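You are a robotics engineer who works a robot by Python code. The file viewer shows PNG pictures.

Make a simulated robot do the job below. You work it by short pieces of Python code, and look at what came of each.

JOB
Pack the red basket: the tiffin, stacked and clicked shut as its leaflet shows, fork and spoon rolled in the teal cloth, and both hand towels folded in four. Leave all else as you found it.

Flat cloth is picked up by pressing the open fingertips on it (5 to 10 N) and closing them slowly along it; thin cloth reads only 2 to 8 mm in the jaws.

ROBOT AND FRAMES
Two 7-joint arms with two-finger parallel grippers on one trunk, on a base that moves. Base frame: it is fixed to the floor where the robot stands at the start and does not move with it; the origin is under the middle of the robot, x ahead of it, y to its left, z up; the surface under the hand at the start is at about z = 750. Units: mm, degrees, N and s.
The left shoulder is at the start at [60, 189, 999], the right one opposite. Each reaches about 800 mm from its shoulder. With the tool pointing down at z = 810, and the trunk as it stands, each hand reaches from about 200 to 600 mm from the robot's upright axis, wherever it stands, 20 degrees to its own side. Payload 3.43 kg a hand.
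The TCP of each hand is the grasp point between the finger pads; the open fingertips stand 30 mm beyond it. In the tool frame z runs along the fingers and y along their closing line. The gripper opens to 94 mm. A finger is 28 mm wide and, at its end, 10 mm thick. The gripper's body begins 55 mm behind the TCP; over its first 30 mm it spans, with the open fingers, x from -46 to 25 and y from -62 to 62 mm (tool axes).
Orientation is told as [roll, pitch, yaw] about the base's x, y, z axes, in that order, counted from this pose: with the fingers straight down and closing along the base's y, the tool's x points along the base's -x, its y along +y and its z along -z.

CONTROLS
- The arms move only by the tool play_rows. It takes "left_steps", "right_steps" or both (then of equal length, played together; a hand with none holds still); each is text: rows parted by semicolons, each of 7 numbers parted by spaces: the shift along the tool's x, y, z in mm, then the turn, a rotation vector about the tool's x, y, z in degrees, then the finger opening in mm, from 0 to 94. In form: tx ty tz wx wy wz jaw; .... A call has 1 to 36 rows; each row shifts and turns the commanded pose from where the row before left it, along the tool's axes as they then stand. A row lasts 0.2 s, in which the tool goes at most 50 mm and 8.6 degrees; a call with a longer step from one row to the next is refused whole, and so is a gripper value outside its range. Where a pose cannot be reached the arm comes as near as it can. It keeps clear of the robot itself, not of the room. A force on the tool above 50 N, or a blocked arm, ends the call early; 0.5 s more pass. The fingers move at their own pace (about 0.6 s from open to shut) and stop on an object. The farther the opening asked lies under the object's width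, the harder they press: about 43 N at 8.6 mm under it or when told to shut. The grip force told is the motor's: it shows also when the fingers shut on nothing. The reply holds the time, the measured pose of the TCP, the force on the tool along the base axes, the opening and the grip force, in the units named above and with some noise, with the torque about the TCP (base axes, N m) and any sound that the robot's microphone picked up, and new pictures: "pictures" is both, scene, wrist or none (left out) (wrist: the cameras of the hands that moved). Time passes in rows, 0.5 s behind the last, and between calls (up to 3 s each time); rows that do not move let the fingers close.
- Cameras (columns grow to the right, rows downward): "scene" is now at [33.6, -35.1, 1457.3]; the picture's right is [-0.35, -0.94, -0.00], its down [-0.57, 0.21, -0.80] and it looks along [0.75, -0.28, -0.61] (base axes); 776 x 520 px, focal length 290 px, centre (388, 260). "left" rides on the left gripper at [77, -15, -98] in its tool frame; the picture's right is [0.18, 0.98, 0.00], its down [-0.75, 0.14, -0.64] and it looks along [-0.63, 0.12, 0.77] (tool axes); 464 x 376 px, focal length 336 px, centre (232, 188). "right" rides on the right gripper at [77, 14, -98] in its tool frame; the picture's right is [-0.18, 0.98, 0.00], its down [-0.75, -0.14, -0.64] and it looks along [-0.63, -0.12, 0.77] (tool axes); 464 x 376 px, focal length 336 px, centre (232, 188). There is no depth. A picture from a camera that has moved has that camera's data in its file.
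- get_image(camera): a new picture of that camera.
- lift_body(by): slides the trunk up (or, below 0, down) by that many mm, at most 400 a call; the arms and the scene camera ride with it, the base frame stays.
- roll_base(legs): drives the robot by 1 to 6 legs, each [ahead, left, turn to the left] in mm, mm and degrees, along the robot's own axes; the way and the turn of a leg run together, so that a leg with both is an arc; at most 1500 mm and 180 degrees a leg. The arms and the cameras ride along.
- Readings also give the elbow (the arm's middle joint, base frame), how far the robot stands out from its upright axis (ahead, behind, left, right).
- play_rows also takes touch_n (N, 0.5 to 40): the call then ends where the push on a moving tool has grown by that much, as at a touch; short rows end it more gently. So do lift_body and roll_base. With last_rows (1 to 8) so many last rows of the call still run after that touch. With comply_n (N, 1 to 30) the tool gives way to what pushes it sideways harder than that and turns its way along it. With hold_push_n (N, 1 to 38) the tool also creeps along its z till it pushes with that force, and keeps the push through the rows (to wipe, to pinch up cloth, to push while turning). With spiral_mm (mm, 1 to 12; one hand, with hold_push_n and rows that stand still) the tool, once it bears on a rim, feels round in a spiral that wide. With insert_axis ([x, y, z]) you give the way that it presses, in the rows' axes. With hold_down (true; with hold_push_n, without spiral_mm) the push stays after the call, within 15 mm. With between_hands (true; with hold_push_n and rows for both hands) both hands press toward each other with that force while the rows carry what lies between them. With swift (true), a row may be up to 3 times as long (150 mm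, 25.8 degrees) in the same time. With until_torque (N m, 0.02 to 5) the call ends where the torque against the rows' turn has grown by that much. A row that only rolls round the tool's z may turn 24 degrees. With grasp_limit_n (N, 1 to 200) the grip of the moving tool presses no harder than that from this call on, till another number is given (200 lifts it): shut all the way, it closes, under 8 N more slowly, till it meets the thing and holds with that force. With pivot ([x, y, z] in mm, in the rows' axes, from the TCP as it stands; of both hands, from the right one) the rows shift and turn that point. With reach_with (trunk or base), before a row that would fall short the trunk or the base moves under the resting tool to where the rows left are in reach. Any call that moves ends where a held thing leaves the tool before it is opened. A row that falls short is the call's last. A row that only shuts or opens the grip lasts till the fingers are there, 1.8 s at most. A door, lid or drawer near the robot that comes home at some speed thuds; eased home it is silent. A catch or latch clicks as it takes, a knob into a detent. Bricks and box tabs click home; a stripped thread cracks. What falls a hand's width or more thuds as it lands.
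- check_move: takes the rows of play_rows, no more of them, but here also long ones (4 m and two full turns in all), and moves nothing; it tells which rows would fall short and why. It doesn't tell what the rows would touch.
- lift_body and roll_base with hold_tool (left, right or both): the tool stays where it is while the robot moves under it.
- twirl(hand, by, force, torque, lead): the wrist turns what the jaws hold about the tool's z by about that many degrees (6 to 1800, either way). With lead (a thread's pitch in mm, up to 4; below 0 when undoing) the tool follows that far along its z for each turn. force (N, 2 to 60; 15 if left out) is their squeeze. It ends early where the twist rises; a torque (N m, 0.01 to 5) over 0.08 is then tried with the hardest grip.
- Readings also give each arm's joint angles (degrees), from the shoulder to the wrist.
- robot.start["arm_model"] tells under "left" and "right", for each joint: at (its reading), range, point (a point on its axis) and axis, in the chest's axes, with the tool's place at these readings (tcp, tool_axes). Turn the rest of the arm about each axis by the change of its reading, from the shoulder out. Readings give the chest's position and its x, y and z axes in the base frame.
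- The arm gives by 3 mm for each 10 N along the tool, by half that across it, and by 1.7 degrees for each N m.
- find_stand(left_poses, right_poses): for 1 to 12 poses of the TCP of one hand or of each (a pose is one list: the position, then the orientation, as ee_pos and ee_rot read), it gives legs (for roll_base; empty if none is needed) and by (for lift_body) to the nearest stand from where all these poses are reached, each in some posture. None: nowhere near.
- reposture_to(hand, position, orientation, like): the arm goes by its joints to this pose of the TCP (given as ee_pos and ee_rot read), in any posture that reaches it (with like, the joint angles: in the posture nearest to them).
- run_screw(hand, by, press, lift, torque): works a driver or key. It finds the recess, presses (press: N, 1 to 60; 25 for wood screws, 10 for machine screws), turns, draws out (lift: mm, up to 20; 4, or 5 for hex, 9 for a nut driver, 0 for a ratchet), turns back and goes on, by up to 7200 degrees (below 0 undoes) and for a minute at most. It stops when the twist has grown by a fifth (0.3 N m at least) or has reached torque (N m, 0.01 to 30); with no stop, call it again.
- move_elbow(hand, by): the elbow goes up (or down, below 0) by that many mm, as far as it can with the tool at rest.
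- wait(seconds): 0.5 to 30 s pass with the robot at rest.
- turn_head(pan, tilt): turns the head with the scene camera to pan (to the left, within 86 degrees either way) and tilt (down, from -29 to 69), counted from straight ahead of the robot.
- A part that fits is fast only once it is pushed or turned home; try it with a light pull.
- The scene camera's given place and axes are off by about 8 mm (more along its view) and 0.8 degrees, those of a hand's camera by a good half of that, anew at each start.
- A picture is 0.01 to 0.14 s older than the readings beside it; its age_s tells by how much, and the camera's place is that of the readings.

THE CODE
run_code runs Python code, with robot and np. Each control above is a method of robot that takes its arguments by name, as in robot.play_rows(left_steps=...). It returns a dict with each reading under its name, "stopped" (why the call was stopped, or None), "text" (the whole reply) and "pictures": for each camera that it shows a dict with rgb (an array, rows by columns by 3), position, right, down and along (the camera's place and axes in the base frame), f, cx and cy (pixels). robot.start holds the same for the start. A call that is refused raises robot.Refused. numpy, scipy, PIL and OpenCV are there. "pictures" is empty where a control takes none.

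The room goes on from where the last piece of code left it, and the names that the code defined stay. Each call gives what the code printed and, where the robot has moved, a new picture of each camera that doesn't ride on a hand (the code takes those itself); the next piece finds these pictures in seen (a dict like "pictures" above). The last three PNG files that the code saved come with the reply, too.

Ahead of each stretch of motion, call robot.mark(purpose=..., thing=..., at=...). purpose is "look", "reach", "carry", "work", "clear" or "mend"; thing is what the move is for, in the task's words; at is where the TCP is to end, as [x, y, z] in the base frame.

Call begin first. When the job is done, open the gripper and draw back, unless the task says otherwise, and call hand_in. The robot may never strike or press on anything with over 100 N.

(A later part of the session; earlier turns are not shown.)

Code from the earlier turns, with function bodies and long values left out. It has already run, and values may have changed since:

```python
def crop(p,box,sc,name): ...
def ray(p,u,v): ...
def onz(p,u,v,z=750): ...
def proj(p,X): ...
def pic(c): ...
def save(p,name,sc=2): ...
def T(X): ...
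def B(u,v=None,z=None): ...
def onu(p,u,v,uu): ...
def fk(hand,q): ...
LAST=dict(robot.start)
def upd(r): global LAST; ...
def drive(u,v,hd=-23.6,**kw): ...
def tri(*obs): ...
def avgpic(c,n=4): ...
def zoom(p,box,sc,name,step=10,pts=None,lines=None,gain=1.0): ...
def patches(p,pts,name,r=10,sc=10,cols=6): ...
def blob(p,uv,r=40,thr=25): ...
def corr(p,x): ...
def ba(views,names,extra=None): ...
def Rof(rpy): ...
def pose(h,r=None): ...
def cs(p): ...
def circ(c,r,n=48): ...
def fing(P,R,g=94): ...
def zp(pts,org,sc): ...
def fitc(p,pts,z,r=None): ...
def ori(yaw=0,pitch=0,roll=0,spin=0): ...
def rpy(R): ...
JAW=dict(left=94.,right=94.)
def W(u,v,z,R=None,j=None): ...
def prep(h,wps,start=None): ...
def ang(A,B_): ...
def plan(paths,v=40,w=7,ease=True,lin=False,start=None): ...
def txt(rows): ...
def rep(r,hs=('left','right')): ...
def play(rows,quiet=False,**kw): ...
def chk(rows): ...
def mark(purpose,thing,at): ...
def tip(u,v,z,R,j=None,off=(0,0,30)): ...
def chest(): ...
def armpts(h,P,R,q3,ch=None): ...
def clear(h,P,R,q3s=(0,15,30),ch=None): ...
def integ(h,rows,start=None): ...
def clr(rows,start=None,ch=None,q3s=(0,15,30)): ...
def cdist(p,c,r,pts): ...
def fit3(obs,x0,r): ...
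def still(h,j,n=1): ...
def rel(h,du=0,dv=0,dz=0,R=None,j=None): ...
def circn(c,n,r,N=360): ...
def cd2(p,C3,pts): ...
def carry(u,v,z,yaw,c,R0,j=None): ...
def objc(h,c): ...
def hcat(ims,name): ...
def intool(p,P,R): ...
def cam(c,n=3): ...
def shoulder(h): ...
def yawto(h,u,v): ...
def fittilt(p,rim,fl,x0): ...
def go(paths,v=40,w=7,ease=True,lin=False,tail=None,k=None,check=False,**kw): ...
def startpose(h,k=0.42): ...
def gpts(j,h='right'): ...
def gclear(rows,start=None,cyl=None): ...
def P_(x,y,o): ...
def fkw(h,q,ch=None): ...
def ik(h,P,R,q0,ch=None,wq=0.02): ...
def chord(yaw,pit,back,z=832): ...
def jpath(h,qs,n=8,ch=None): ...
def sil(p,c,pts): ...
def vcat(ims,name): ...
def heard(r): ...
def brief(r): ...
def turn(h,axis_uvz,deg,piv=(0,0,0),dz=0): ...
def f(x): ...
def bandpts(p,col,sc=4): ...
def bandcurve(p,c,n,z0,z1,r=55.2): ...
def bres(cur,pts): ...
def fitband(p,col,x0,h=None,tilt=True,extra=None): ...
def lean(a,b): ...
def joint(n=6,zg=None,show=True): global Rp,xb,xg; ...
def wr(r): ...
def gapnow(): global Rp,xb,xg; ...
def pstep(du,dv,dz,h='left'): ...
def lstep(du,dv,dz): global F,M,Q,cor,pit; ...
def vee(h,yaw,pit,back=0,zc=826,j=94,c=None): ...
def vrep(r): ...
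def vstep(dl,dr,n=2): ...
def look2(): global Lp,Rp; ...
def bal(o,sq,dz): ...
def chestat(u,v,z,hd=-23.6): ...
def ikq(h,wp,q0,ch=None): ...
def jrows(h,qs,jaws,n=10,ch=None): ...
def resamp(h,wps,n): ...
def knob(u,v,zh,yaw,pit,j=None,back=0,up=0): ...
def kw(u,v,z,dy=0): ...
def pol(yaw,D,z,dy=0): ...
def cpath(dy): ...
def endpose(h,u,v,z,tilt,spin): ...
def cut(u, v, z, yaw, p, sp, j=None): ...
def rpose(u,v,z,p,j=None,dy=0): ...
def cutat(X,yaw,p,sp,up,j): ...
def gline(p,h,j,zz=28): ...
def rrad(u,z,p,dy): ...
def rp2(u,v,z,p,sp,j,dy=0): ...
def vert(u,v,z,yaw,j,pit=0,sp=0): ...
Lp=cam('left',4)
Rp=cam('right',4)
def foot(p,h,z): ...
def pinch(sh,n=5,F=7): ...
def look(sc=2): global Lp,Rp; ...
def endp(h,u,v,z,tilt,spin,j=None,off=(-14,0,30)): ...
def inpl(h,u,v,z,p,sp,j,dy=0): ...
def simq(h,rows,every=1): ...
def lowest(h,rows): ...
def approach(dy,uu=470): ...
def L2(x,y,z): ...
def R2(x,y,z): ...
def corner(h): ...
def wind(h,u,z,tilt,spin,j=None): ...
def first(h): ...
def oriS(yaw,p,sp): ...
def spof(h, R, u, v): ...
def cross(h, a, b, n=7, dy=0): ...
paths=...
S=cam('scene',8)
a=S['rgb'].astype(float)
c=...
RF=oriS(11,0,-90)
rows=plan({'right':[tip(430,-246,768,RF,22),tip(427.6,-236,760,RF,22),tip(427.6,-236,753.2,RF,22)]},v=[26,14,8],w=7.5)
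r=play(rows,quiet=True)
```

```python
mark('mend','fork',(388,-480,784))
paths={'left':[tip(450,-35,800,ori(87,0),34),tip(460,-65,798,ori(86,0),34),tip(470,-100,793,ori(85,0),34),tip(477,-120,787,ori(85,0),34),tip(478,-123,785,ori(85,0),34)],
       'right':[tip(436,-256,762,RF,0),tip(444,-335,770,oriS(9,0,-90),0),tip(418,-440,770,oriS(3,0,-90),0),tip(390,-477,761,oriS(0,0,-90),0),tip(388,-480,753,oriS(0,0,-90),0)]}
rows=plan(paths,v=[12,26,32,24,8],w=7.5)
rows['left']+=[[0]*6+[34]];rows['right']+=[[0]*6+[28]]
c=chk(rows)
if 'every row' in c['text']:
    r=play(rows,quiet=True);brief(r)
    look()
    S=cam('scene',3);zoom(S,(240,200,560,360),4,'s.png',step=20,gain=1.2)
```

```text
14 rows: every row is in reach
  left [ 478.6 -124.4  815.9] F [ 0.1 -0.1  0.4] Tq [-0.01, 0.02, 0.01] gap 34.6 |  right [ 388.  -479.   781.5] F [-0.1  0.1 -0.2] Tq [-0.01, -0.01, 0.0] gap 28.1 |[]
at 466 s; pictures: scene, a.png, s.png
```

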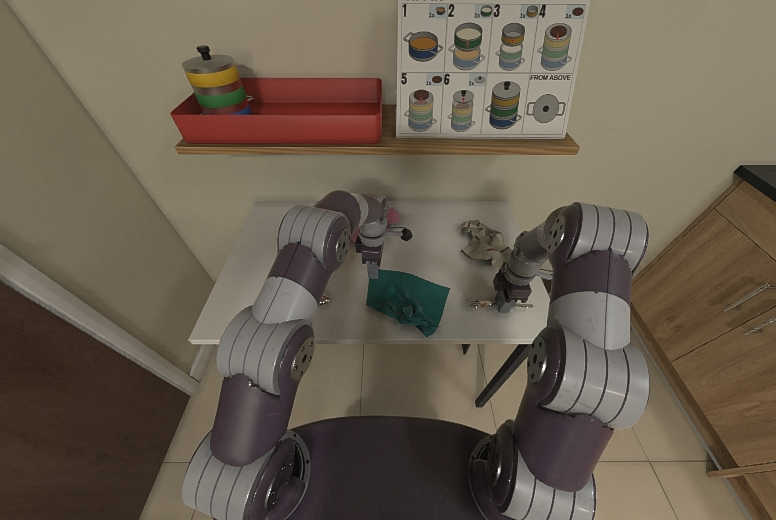

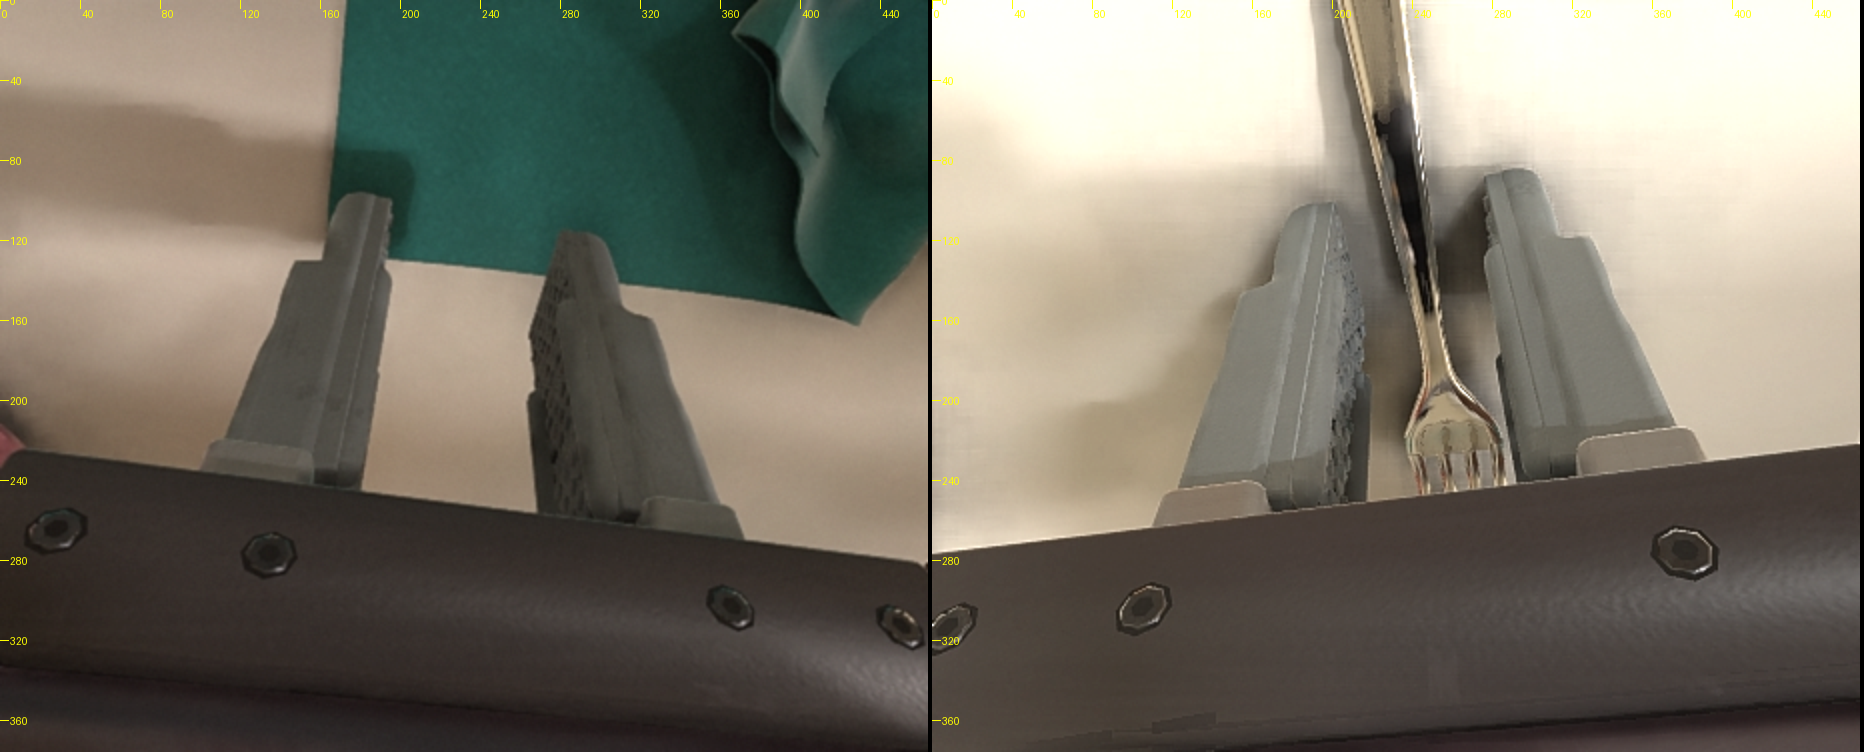

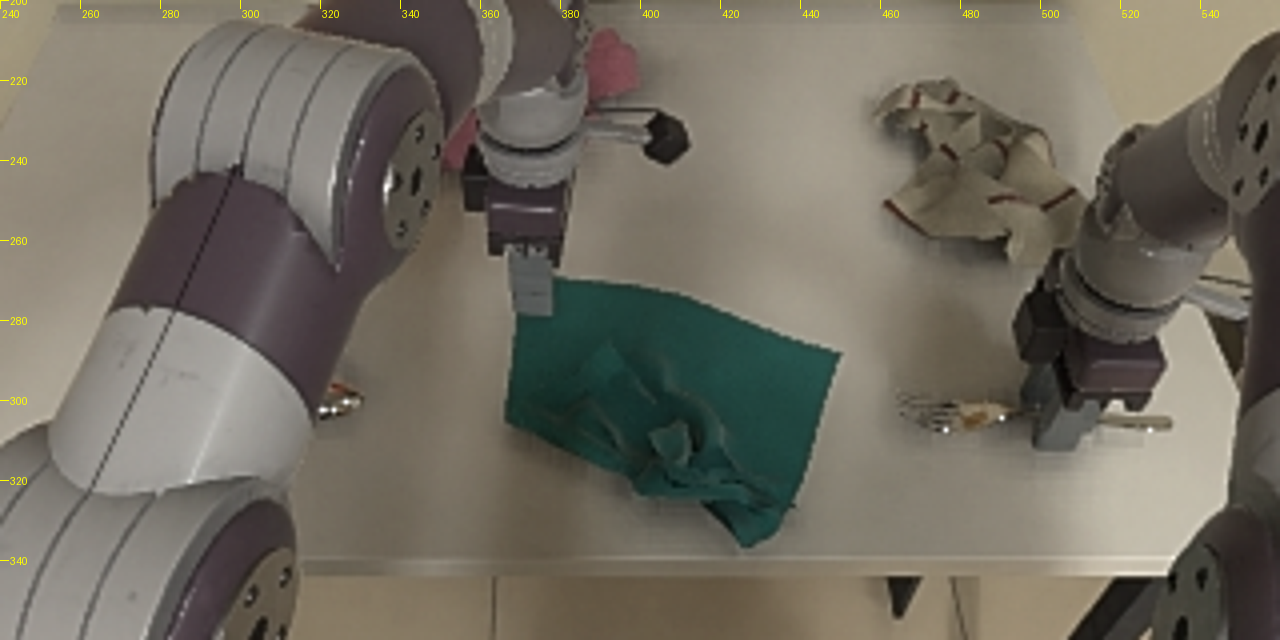

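```python
print([T(onz(Lp,*p,756.5)) for p in[(164,126),(173,0),(272,138),(400,156)]])
cL=T(onz(Lp,164,126,756.5))[:2]
def cornerpt(c,yaw,side,a=31,b=17):
    # c corner, yaw of the +u axis of the cloth there; a along cloth -u (if a>0), b inward along v (side=+1: corner on the left)
    y=np.radians(yaw);return np.array(c[:2])-a*np.array([np.cos(y),np.sin(y)])-side*b*np.array([-np.sin(y),np.cos(y)])
pl=cornerpt(cL,-5,1);pr=cornerpt((442.4,-341.4),-25,-1);print(pl,pr)
mark('mend','teal cloth',(pr[0],pr[1],783))
RL=ori(85,0);RR=oriS(-25,0,-90)
paths={'right':[tip(388,-480,782,oriS(0,0,-90),30),tip(405,-400,797,oriS(-13,0,-90),34),tip(pr[0],pr[1]-3,775,RR,34),tip(*pr,755,RR,34)],
       'left':[tip(*pl,783,RL,34),tip(*pl,780,RL,34),tip(*pl,772,RL,34),tip(*pl,759,RL,34)]}
rows=plan(paths,v=[20,38,38,14],w=7.5)
c=chk(rows)
if 'every row' in c['text']:
    r=play(rows,quiet=True);brief(r)
    look()
```

```text
[array([ 513. , -107.5,  756.5]), array([ 507.5, -167.9,  756.5]), array([ 454.6, -106.1,  756.5]), array([ 380.4, -101.9,  756.5])]
[ 480.6 -121.7] [ 421.5 -312.9]
9 rows: every row is in reach
  left [ 480.1 -121.1  788.8] F [0.3 0.  0.3] Tq [-0.02, 0.05, 0.01] gap 34.6 |  right [ 420.9 -311.9  786.6] F [-0.3 -0.1 -0.1] Tq [0.01, -0.03, -0.01] gap 34.0 |[]
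at 468 s; pictures: scene, a.png
```

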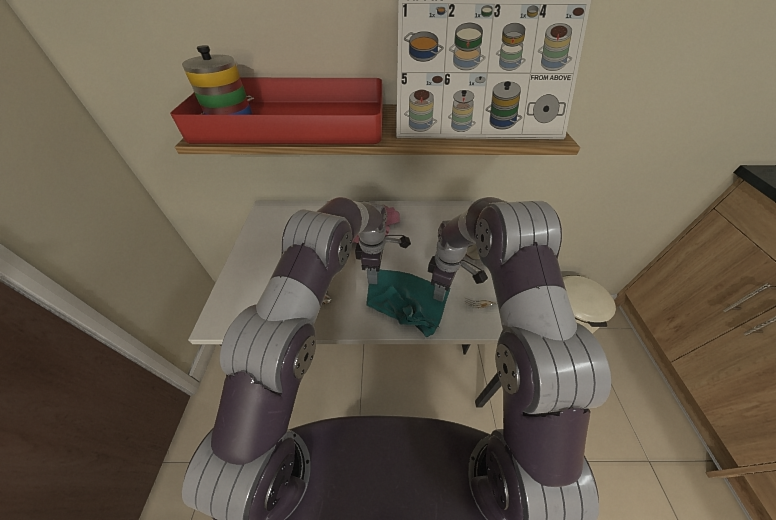

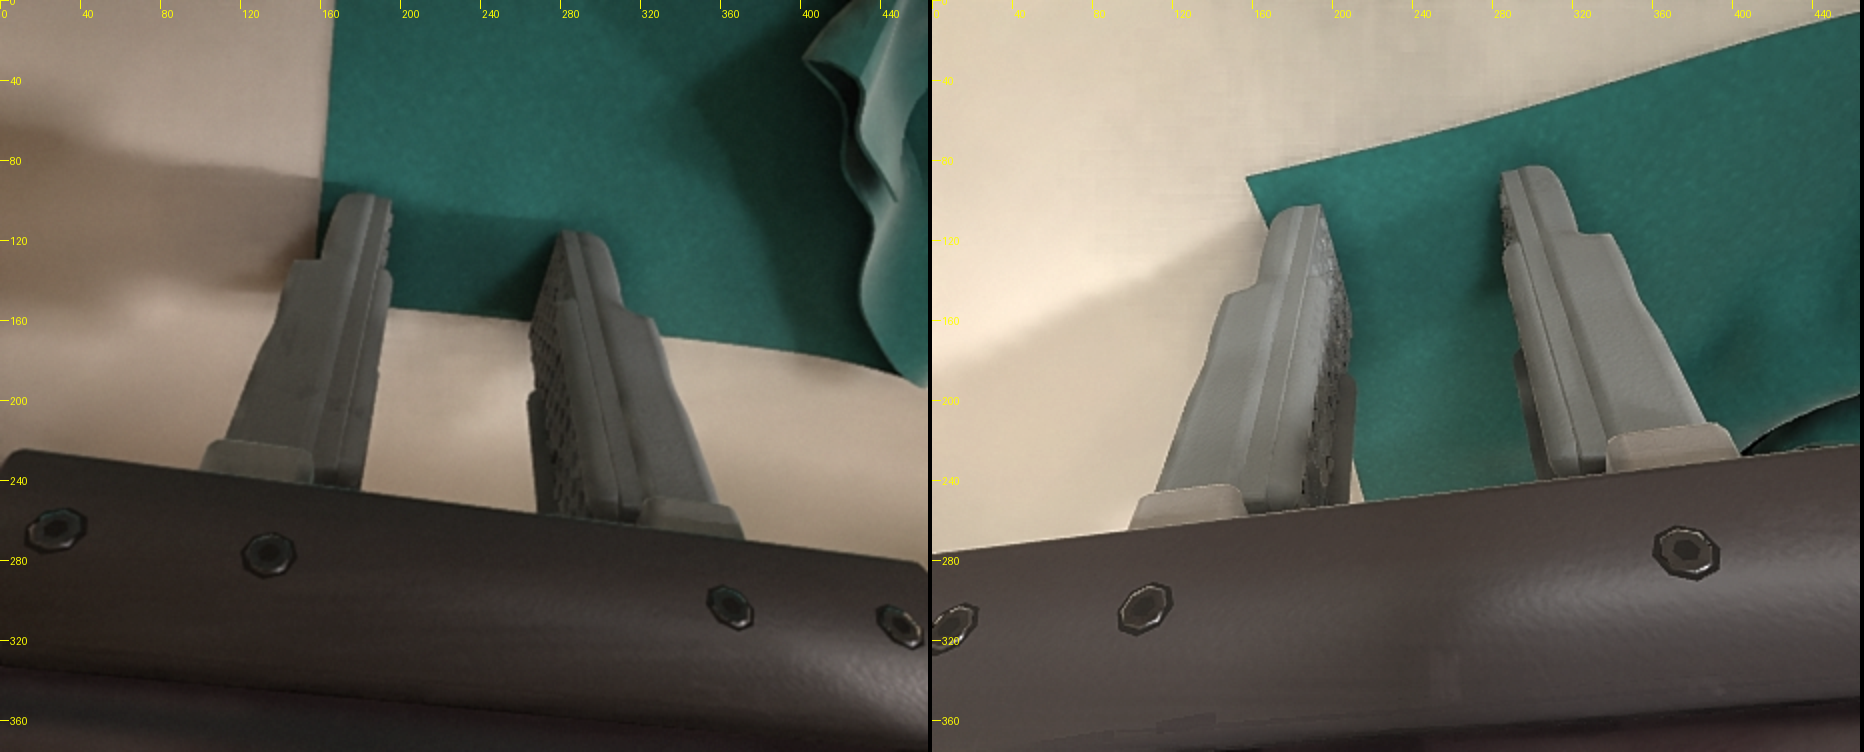

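```python
def pinch2(sh,n=4,F=7,pre=4):
    rows={}
    for h,s in sh.items():
        j0=JAW[h];js=list(np.linspace(j0,13,n+1)[1:])+[0];Rt=pose(h)[1].T;rr=[[0]*6+[j0]]*pre;jp=j0
        for j in js:
            d=Rt@B(s[0],s[1],0)*(jp-max(j,4))/2;d[2]=0;rr.append(list(d)+[0,0,0,j]);jp=j
        rows[h]=rr+[[0]*7]*2
    return play(rows,hold_push_n=F,quiet=True)
r=pinch2({'left':(0,0),'right':(0,0)},n=3);brief(r)
look()
```

```text
left [ 479.9 -121.3  786.7] F [-0.2 -0.3  6.3] Tq [0.03, 0.05, 0.01] gap 1.7 |  right [ 421.3 -312.5  782.7] F [-0.4  0.   6.2] Tq [0.02, 0.03, 0.01] gap 1.7 |[]
at 471 s; pictures: scene, a.png
```

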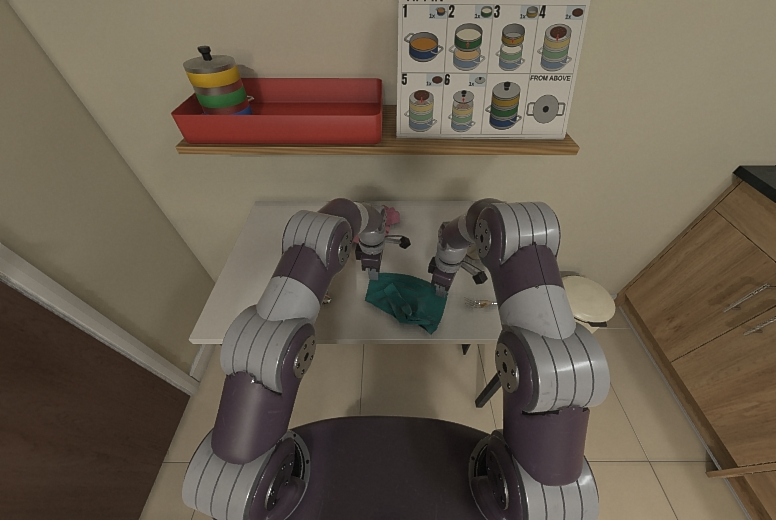

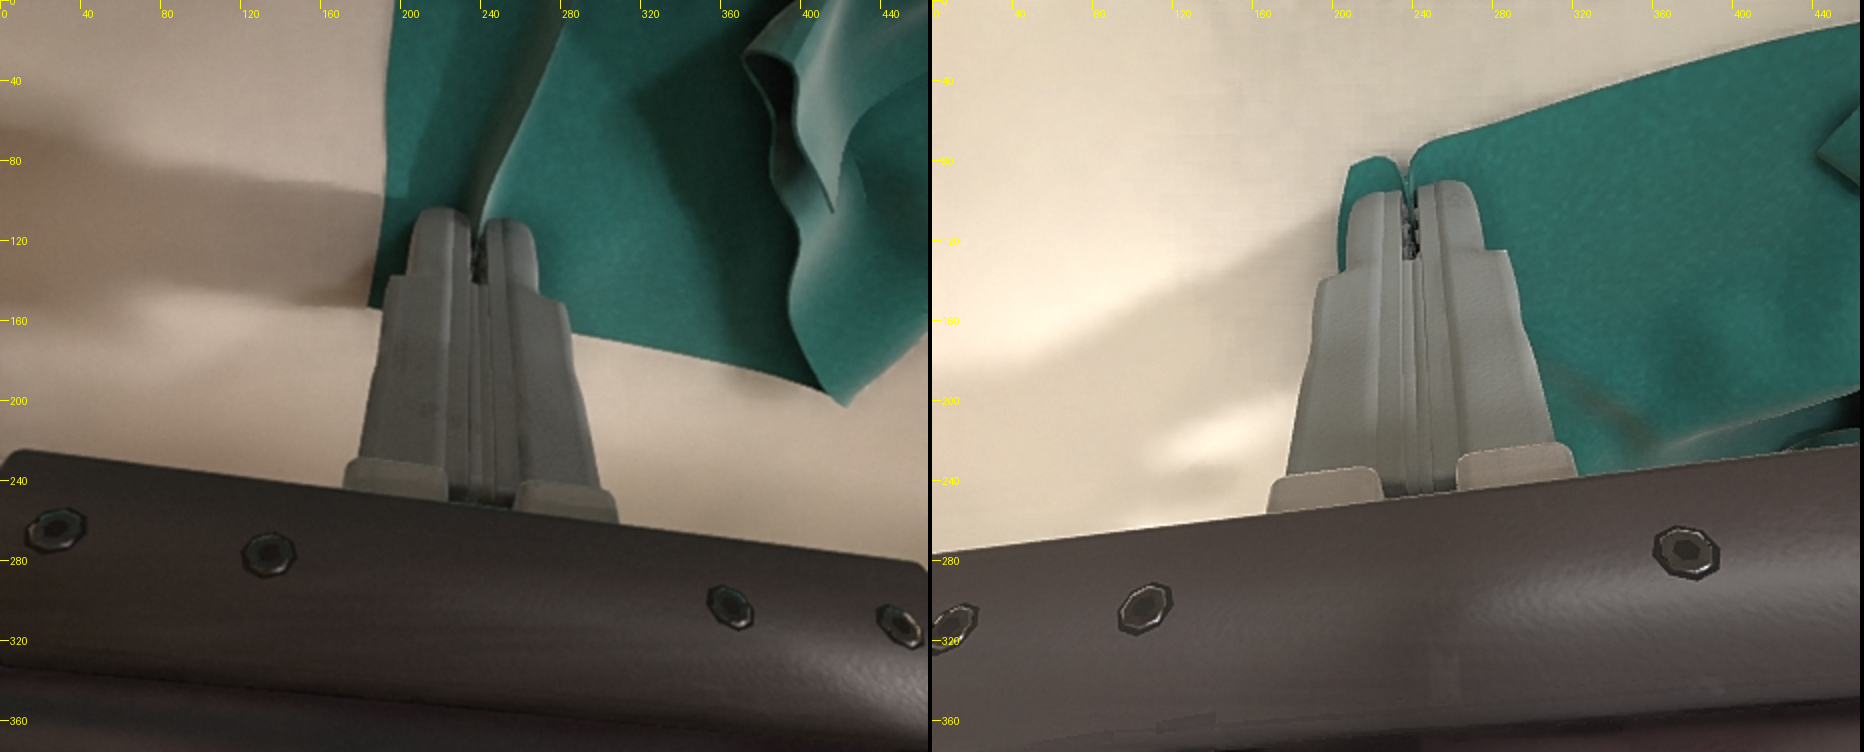

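```python
def minpitch(h,u,v,z,ch,sp=-90,ps=range(0,70,5)):
    q0=LAST[h+'_joint angles']
    for p in ps:
        P,R,_=tip(u,v,z,oriS(0,p,sp))
        q,e=ik(h,P,R,q0,ch,0.005)
        if e<1: return p
    return -1
print(T(chest()[0]),LAST['trunk travel left (down, up)'],LAST['stands out'])
for bu,cz in[(-83,1130),(-23,984),(-23,1130),(-23,1200)]:
    ch=chestat(bu,-173,cz);print('base',bu,'chest',cz)
    for z in(1040,960,860,755):
        print('  z',z,[minpitch('right',u,-277,z,ch) for u in(260,310,400,480,550,590)])
```

```text
[ -79.3 -172.8  987.1] [-560.0, 430.0] [610.0, 260.0, 270.0, 260.0]
base -83 chest 1130
  z 1040 [0, 0, 5, 10, 15, 20]
  z 960 [0, 0, 0, 5, 10, 15]
  z 860 [0, 0, 0, 0, 5, 10]
  z 755 [0, 0, 0, 0, 5, 15]
base -23 chest 984
  z 1040 [-1, 25, 20, 25, 25, 30]
  z 960 [5, 5, 10, 15, 20, 20]
  z 860 [0, 0, 0, 0, 10, 10]
  z 755 [0, 0, 0, 0, 0, 5]
base -23 chest 1130
  z 1040 [0, 0, 0, 5, 10, 15]
  z 960 [0, 0, 0, 0, 5, 10]
  z 860 [0, 0, 0, 0, 0, 5]
  z 755 [0, 0, 0, 0, 0, 0]
base -23 chest 1200
  z 1040 [0, 0, 0, 0, 5, 10]
  z 960 [0, 0, 0, 0, 0, 5]
  z 860 [0, 0, 0, 0, 0, 0]
  z 755 [0, 0, 0, 0, 0, 5]
at 471 s; pictures: none, as the robot has not moved
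```

```python
mark('mend','teal cloth',(310,-173,1060))
r=upd(robot.lift_body(by=145));brief(r)
RV=oriS(0,0,-90)
paths={'left':[tip(420,-103,975,ori(86,0),0),tip(320,-76,1025,RV,0),tip(255,-69,1030,RV,0)],
       'right':[tip(385,-303,971,oriS(-14,0,-90),0),tip(312,-282,1021,RV,0),tip(255,-277,1026,RV,0)]}
rows=plan(paths,v=30,w=7.5)
c=chk(rows)
if 'every row' in c['text']:
    r=play(rows,quiet=True);brief(r)
    r=drive(-23,-173);brief(r)
    look()
    S=cam('scene',3);zoom(S,(240,200,560,440),4,'s.png',step=20,gain=1.2)
```

```text
left [ 480.6 -121.2  927.9] F [ 0.  -0.5  0.3] Tq [-0.01, -0.01, 0.01] gap 1.7 |  right [ 421.5 -312.9  923.4] F [-0.2  0.5  0. ] Tq [-0.02, -0.03, -0.02] gap 1.7 |[] 
11 rows: every row is in reach
  left [ 253.7  -69.4 1061. ] F [ 0.4 -3.1  0.3] Tq [-0.08, 0.02, -0.03] gap 1.7 |  right [ 254.  -275.4 1057.7] F [-0.2  3.1 -0.4] Tq [0.07, -0.0, -0.04] gap 1.7 |[] 
base [ -19.9 -174.5    0. ] -23.6 None
  left [ 312.4  -69.4 1061.7] F [ 0.2 -3.6  0.4] Tq [-0.09, -0.0, -0.01] gap 1.7 |  right [ 312.7 -275.8 1057.6] F [-0.2  3.7 -0.3] Tq [0.04, -0.02, -0.03] gap 1.7 |[]
at 481 s; pictures: scene, a.png, s.png
```

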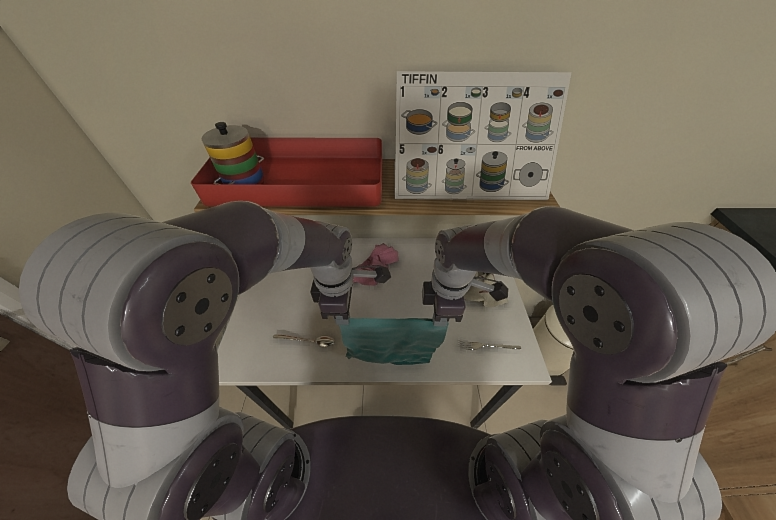

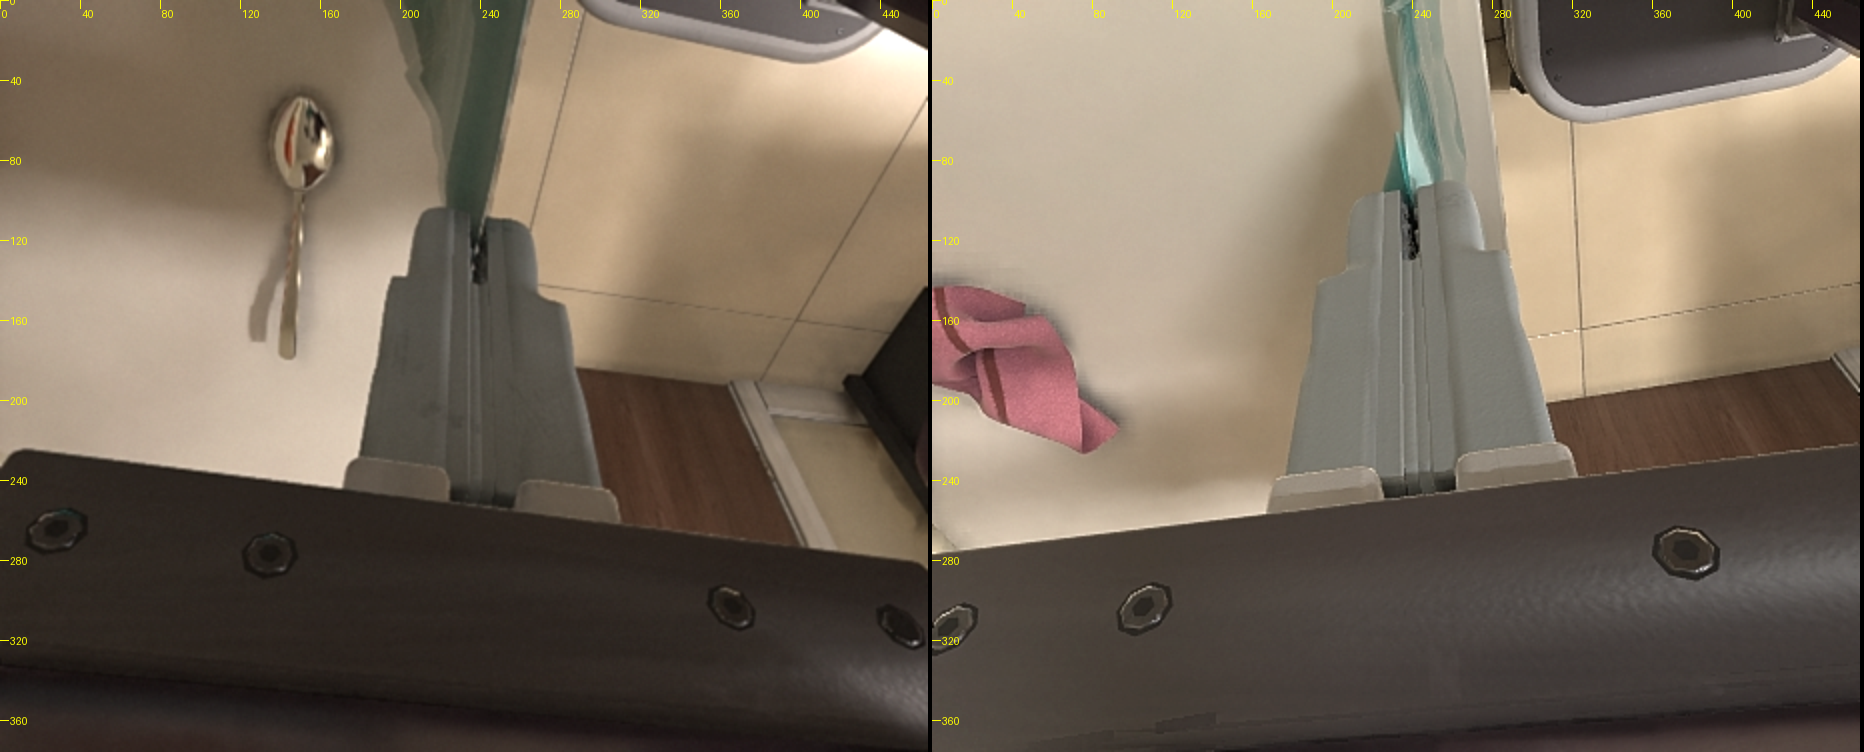

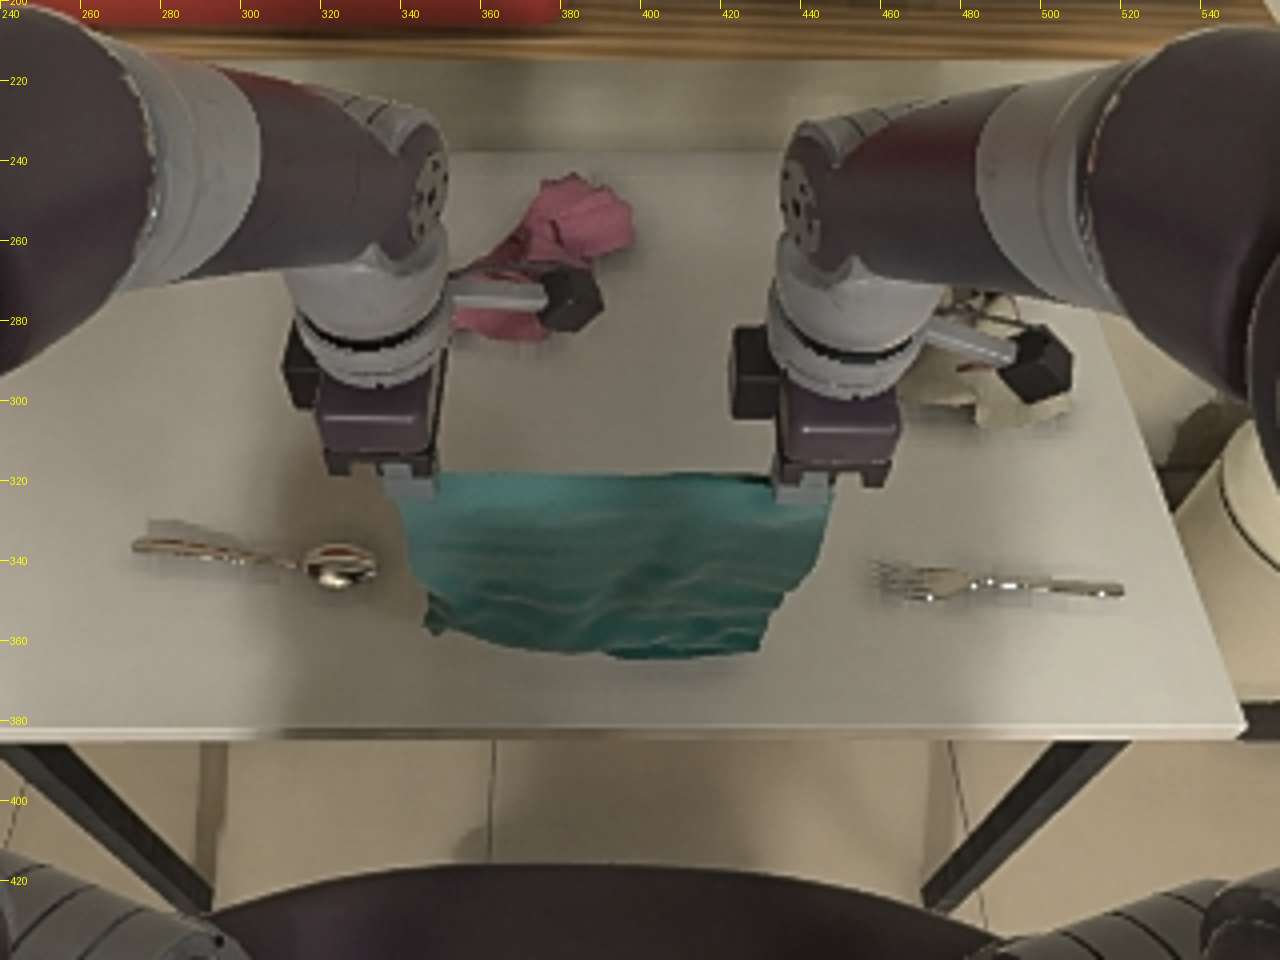

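```python
print([T(onu(S,*p,312)) for p in[(400,364),(429,362),(348,358),(370,361)]])
RV=oriS(0,0,-90)
def both(u,z,j,half=102,R=RV,vc=-173): return {'left':tip(u,vc+half,z+3.7,R,j),'right':tip(u,vc-half,z,R,j)}
def seq(L): return {h:[w[h] for w in L] for h in('left','right')}
paths=seq([both(298,1003,0),both(330,960,0),both(430,865,0),both(520,785,0),both(552,762,0),both(555,755,0)])
rows=plan(paths,v=[20,24,30,30,22,8],w=7.5)
c=chk(rows);clr(rows)
```

```text
[array([ 312. , -199.9,  789.2]), array([ 312., -279.,  808.]), array([312. , -57.3, 822.1]), array([ 312. , -116.5,  805.3])]
17 rows: every row is in reach
left clear min 41 at row 14 of 17, end 44; wrist dist max 542
right clear min 44 at row 14 of 17, end 46; wrist dist max 543
at 481 s; pictures: scene
```

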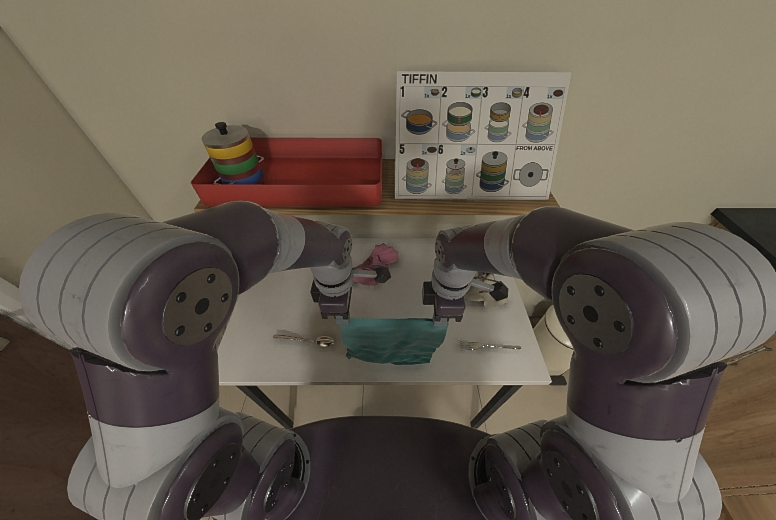

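```python
mark('mend','teal cloth',(555,-173,785))
r=play(rows,quiet=True);brief(r)
look()
S=cam('scene',3);zoom(S,(280,240,520,400),5,'s.png',step=20,gain=1.2)
```

```text
  left [555.1 -71.6 787.8] F [-0.3 -3.1  2.7] Tq [-0.15, 0.07, 0.0] gap 1.7 |  right [ 555.2 -274.4  784.8] F [-0.7  3.   3.2] Tq [0.13, -0.02, -0.02] gap 1.7 |[]
at 485 s; pictures: scene, a.png, s.png
```

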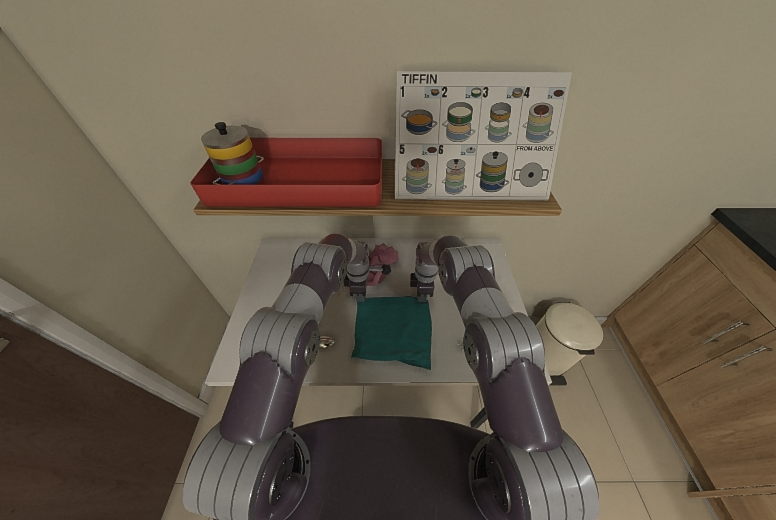

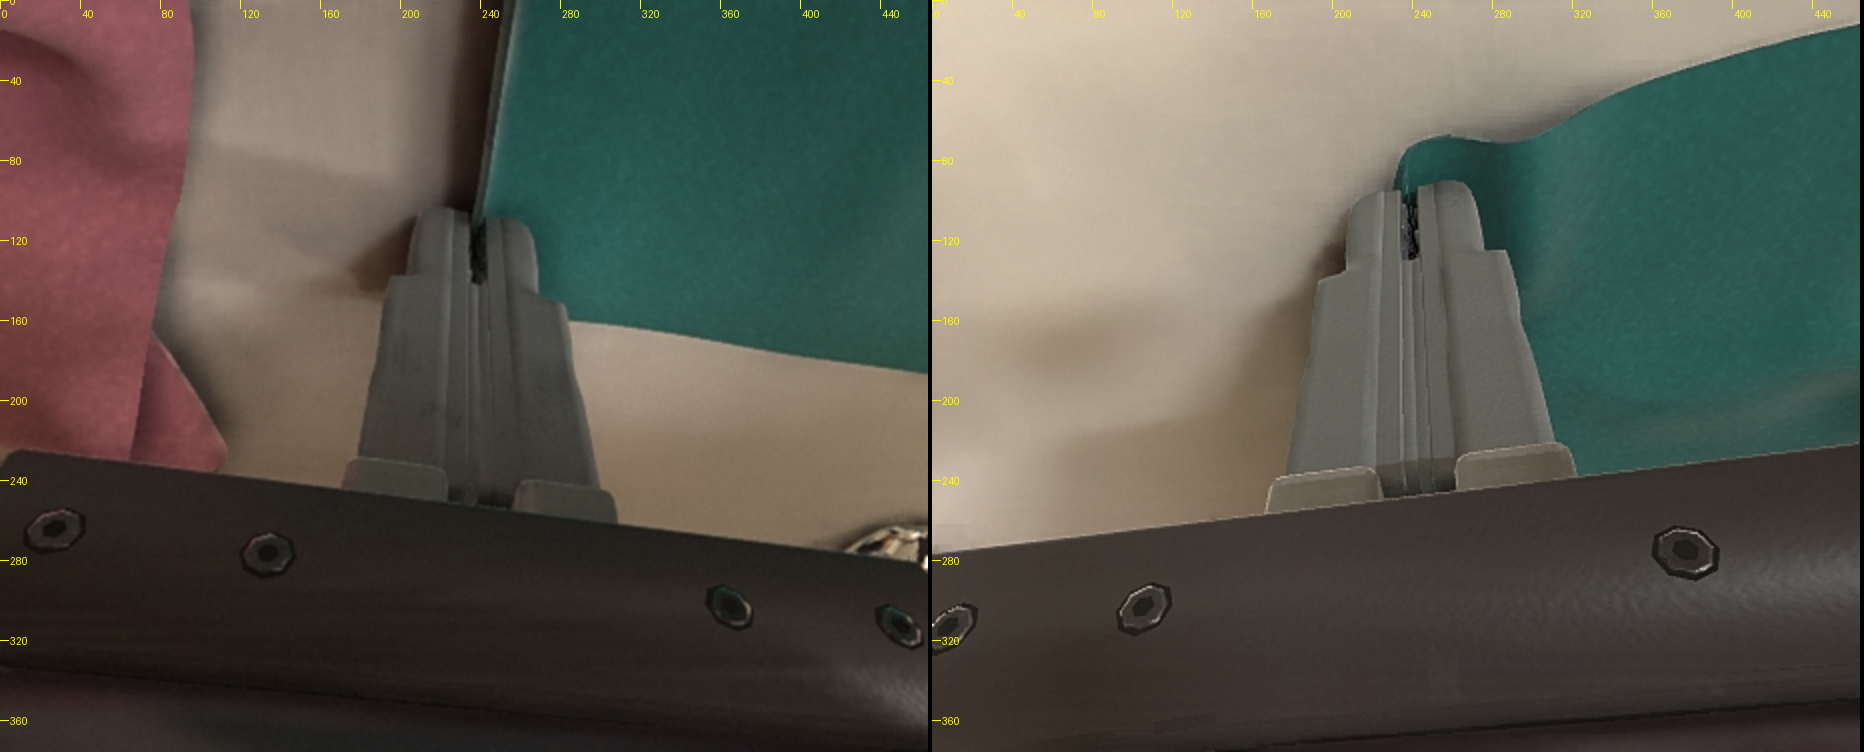

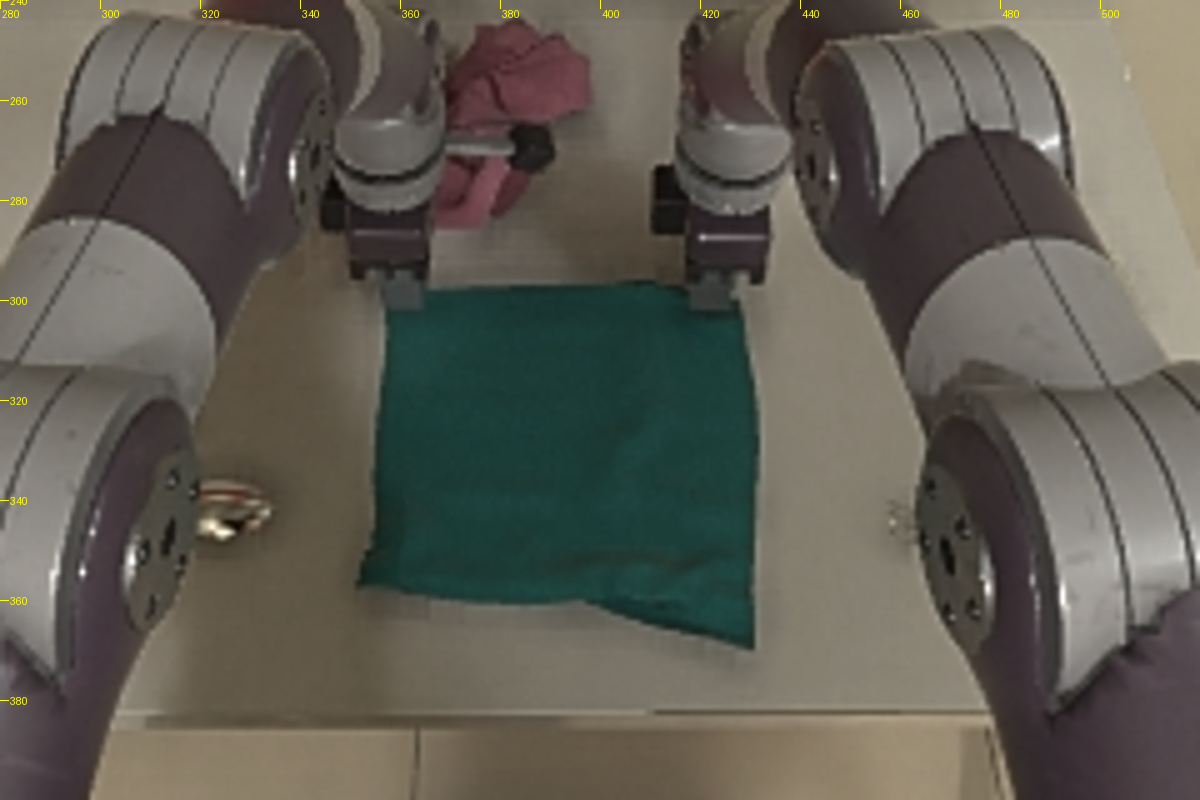

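```python
print([T(onz(S,*p,754)) for p in[(351.5,357),(355,348),(375,360),(396,360),(412,365),(430.5,369.5),(431.5,325),(356,320)]])
mark('clear','teal cloth',(385,-75,830))
paths={'left':[tip(555,-72,760,RV,16),tip(553,-72,785,RV,20),tip(470,-80,812,RV,26),tip(375,-85,805,RV,26)],
       'right':[tip(555,-274,757,RV,16),tip(553,-276,782,RV,20),tip(470,-385,803,RV,26),tip(390,-472,782,RV,26)]}
rows=plan(paths,v=[3,18,38,38],w=7.5)
for h in rows: rows[h]=[[0]*6+[16]]+rows[h]
c=chk(rows);clr(rows)
if 'every row' in c['text']:
    r=play(rows,quiet=True);brief(r)
    look()
    S=cam('scene',6);zoom(S,(330,280,460,385),9,'s.png',step=10,gain=1.6)
```

```text
[array([344.9, -57.4, 754. ]), array([373.2, -65. , 754. ]), array([ 337.5, -127.6,  754. ]), array([ 339. , -189.5,  754. ]), array([ 325.2, -236.2,  754. ]), array([ 313.3, -289.2,  754. ]), array([ 456.7, -303.1,  754. ]), array([468.8, -58.9, 754. ])]
11 rows: every row is in reach
left clear min 27 at row 3 of 11, end 181; wrist dist max 541
right clear min 29 at row 3 of 11, end 170; wrist dist max 541
  left [375.4 -85.7 834.5] F [ 0.1 -0.3  0.2] Tq [0.01, 0.0, 0.01] gap 26.7 |  right [ 390.  -472.7  812.6] F [-0.1  0.2  0. ] Tq [-0.03, -0.01, 0.0] gap 26.7 |[]
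at 488 s; pictures: scene, a.png, s.png
```

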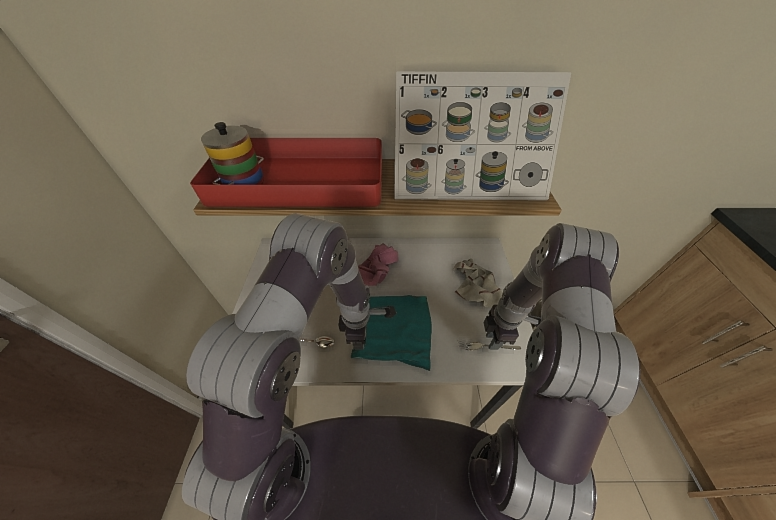

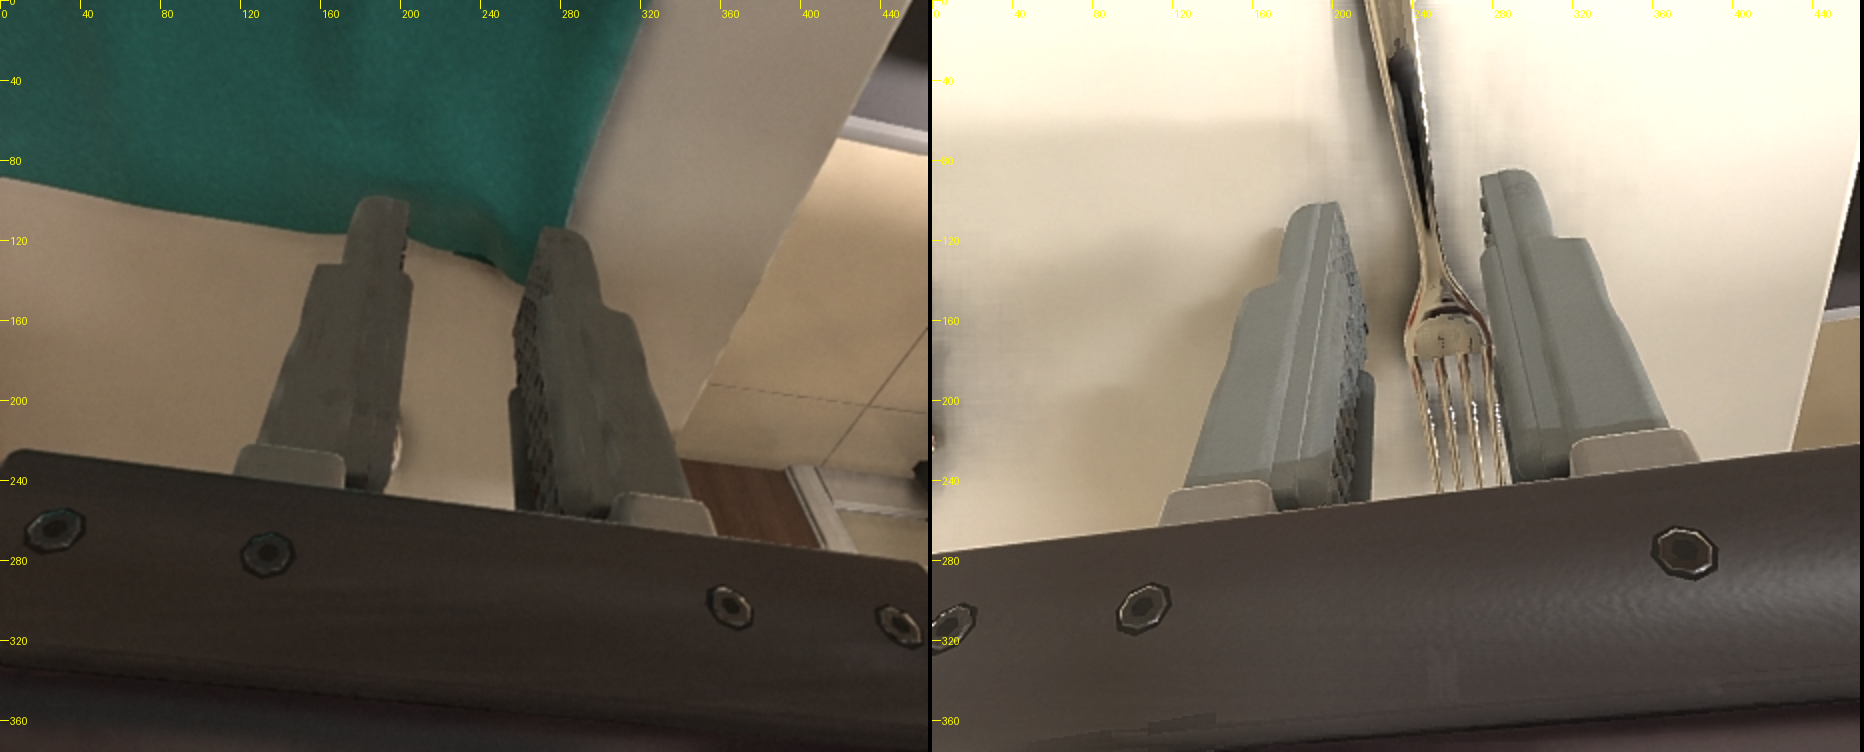

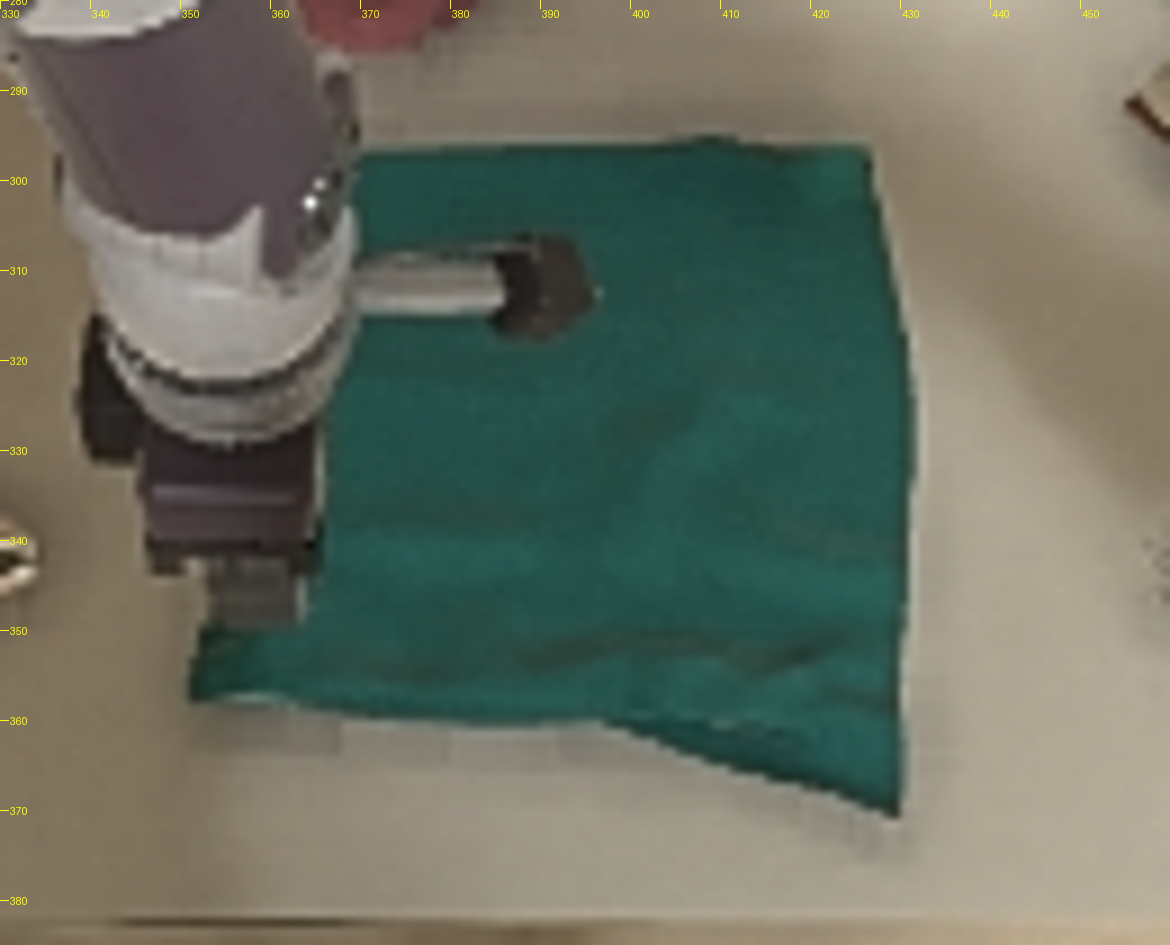

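```python
for z in(755,761):print(z,[T(onz(Rp,*p,z)) for p in[(225,0),(235,50),(244,100),(250,130),(259,170),(270,245)]])
print([T(onz(S,*p,760)) for p in[(334,341.5),(316,341)]])
print([T(onz(Lp,*p,757)) for p in[(0,89),(160,116),(262,141),(283,113),(320,15)]])
zoom(S,(260,320,350,360),12,'s.png',step=10,gain=1.4)
```

```text
755 [array([ 389.9, -513. ,  755. ]), array([ 389.5, -493.1,  755. ]), array([ 389.3, -469.3,  755. ]), array([ 389. , -452.4,  755. ]), array([ 387.8, -426. ,  755. ]), array([ 388.9, -360.4,  755. ])]
761 [array([ 389.6, -514.1,  761. ]), array([ 389.1, -495.1,  761. ]), array([ 389. , -472.2,  761. ]), array([ 388.7, -456. ,  761. ]), array([ 387.6, -430.6,  761. ]), array([ 388.6, -367.6,  761. ])]
[array([389.7,   0.1, 760. ]), array([390. ,  55.4, 760. ])]
[array([501.6, -59.1, 757. ]), array([413.6, -60. , 757. ]), array([351.2, -55.3, 757. ]), array([344.1, -76.1, 757. ]), array([ 341.7, -129. ,  757. ])]
at 488 s; pictures: s.png
```

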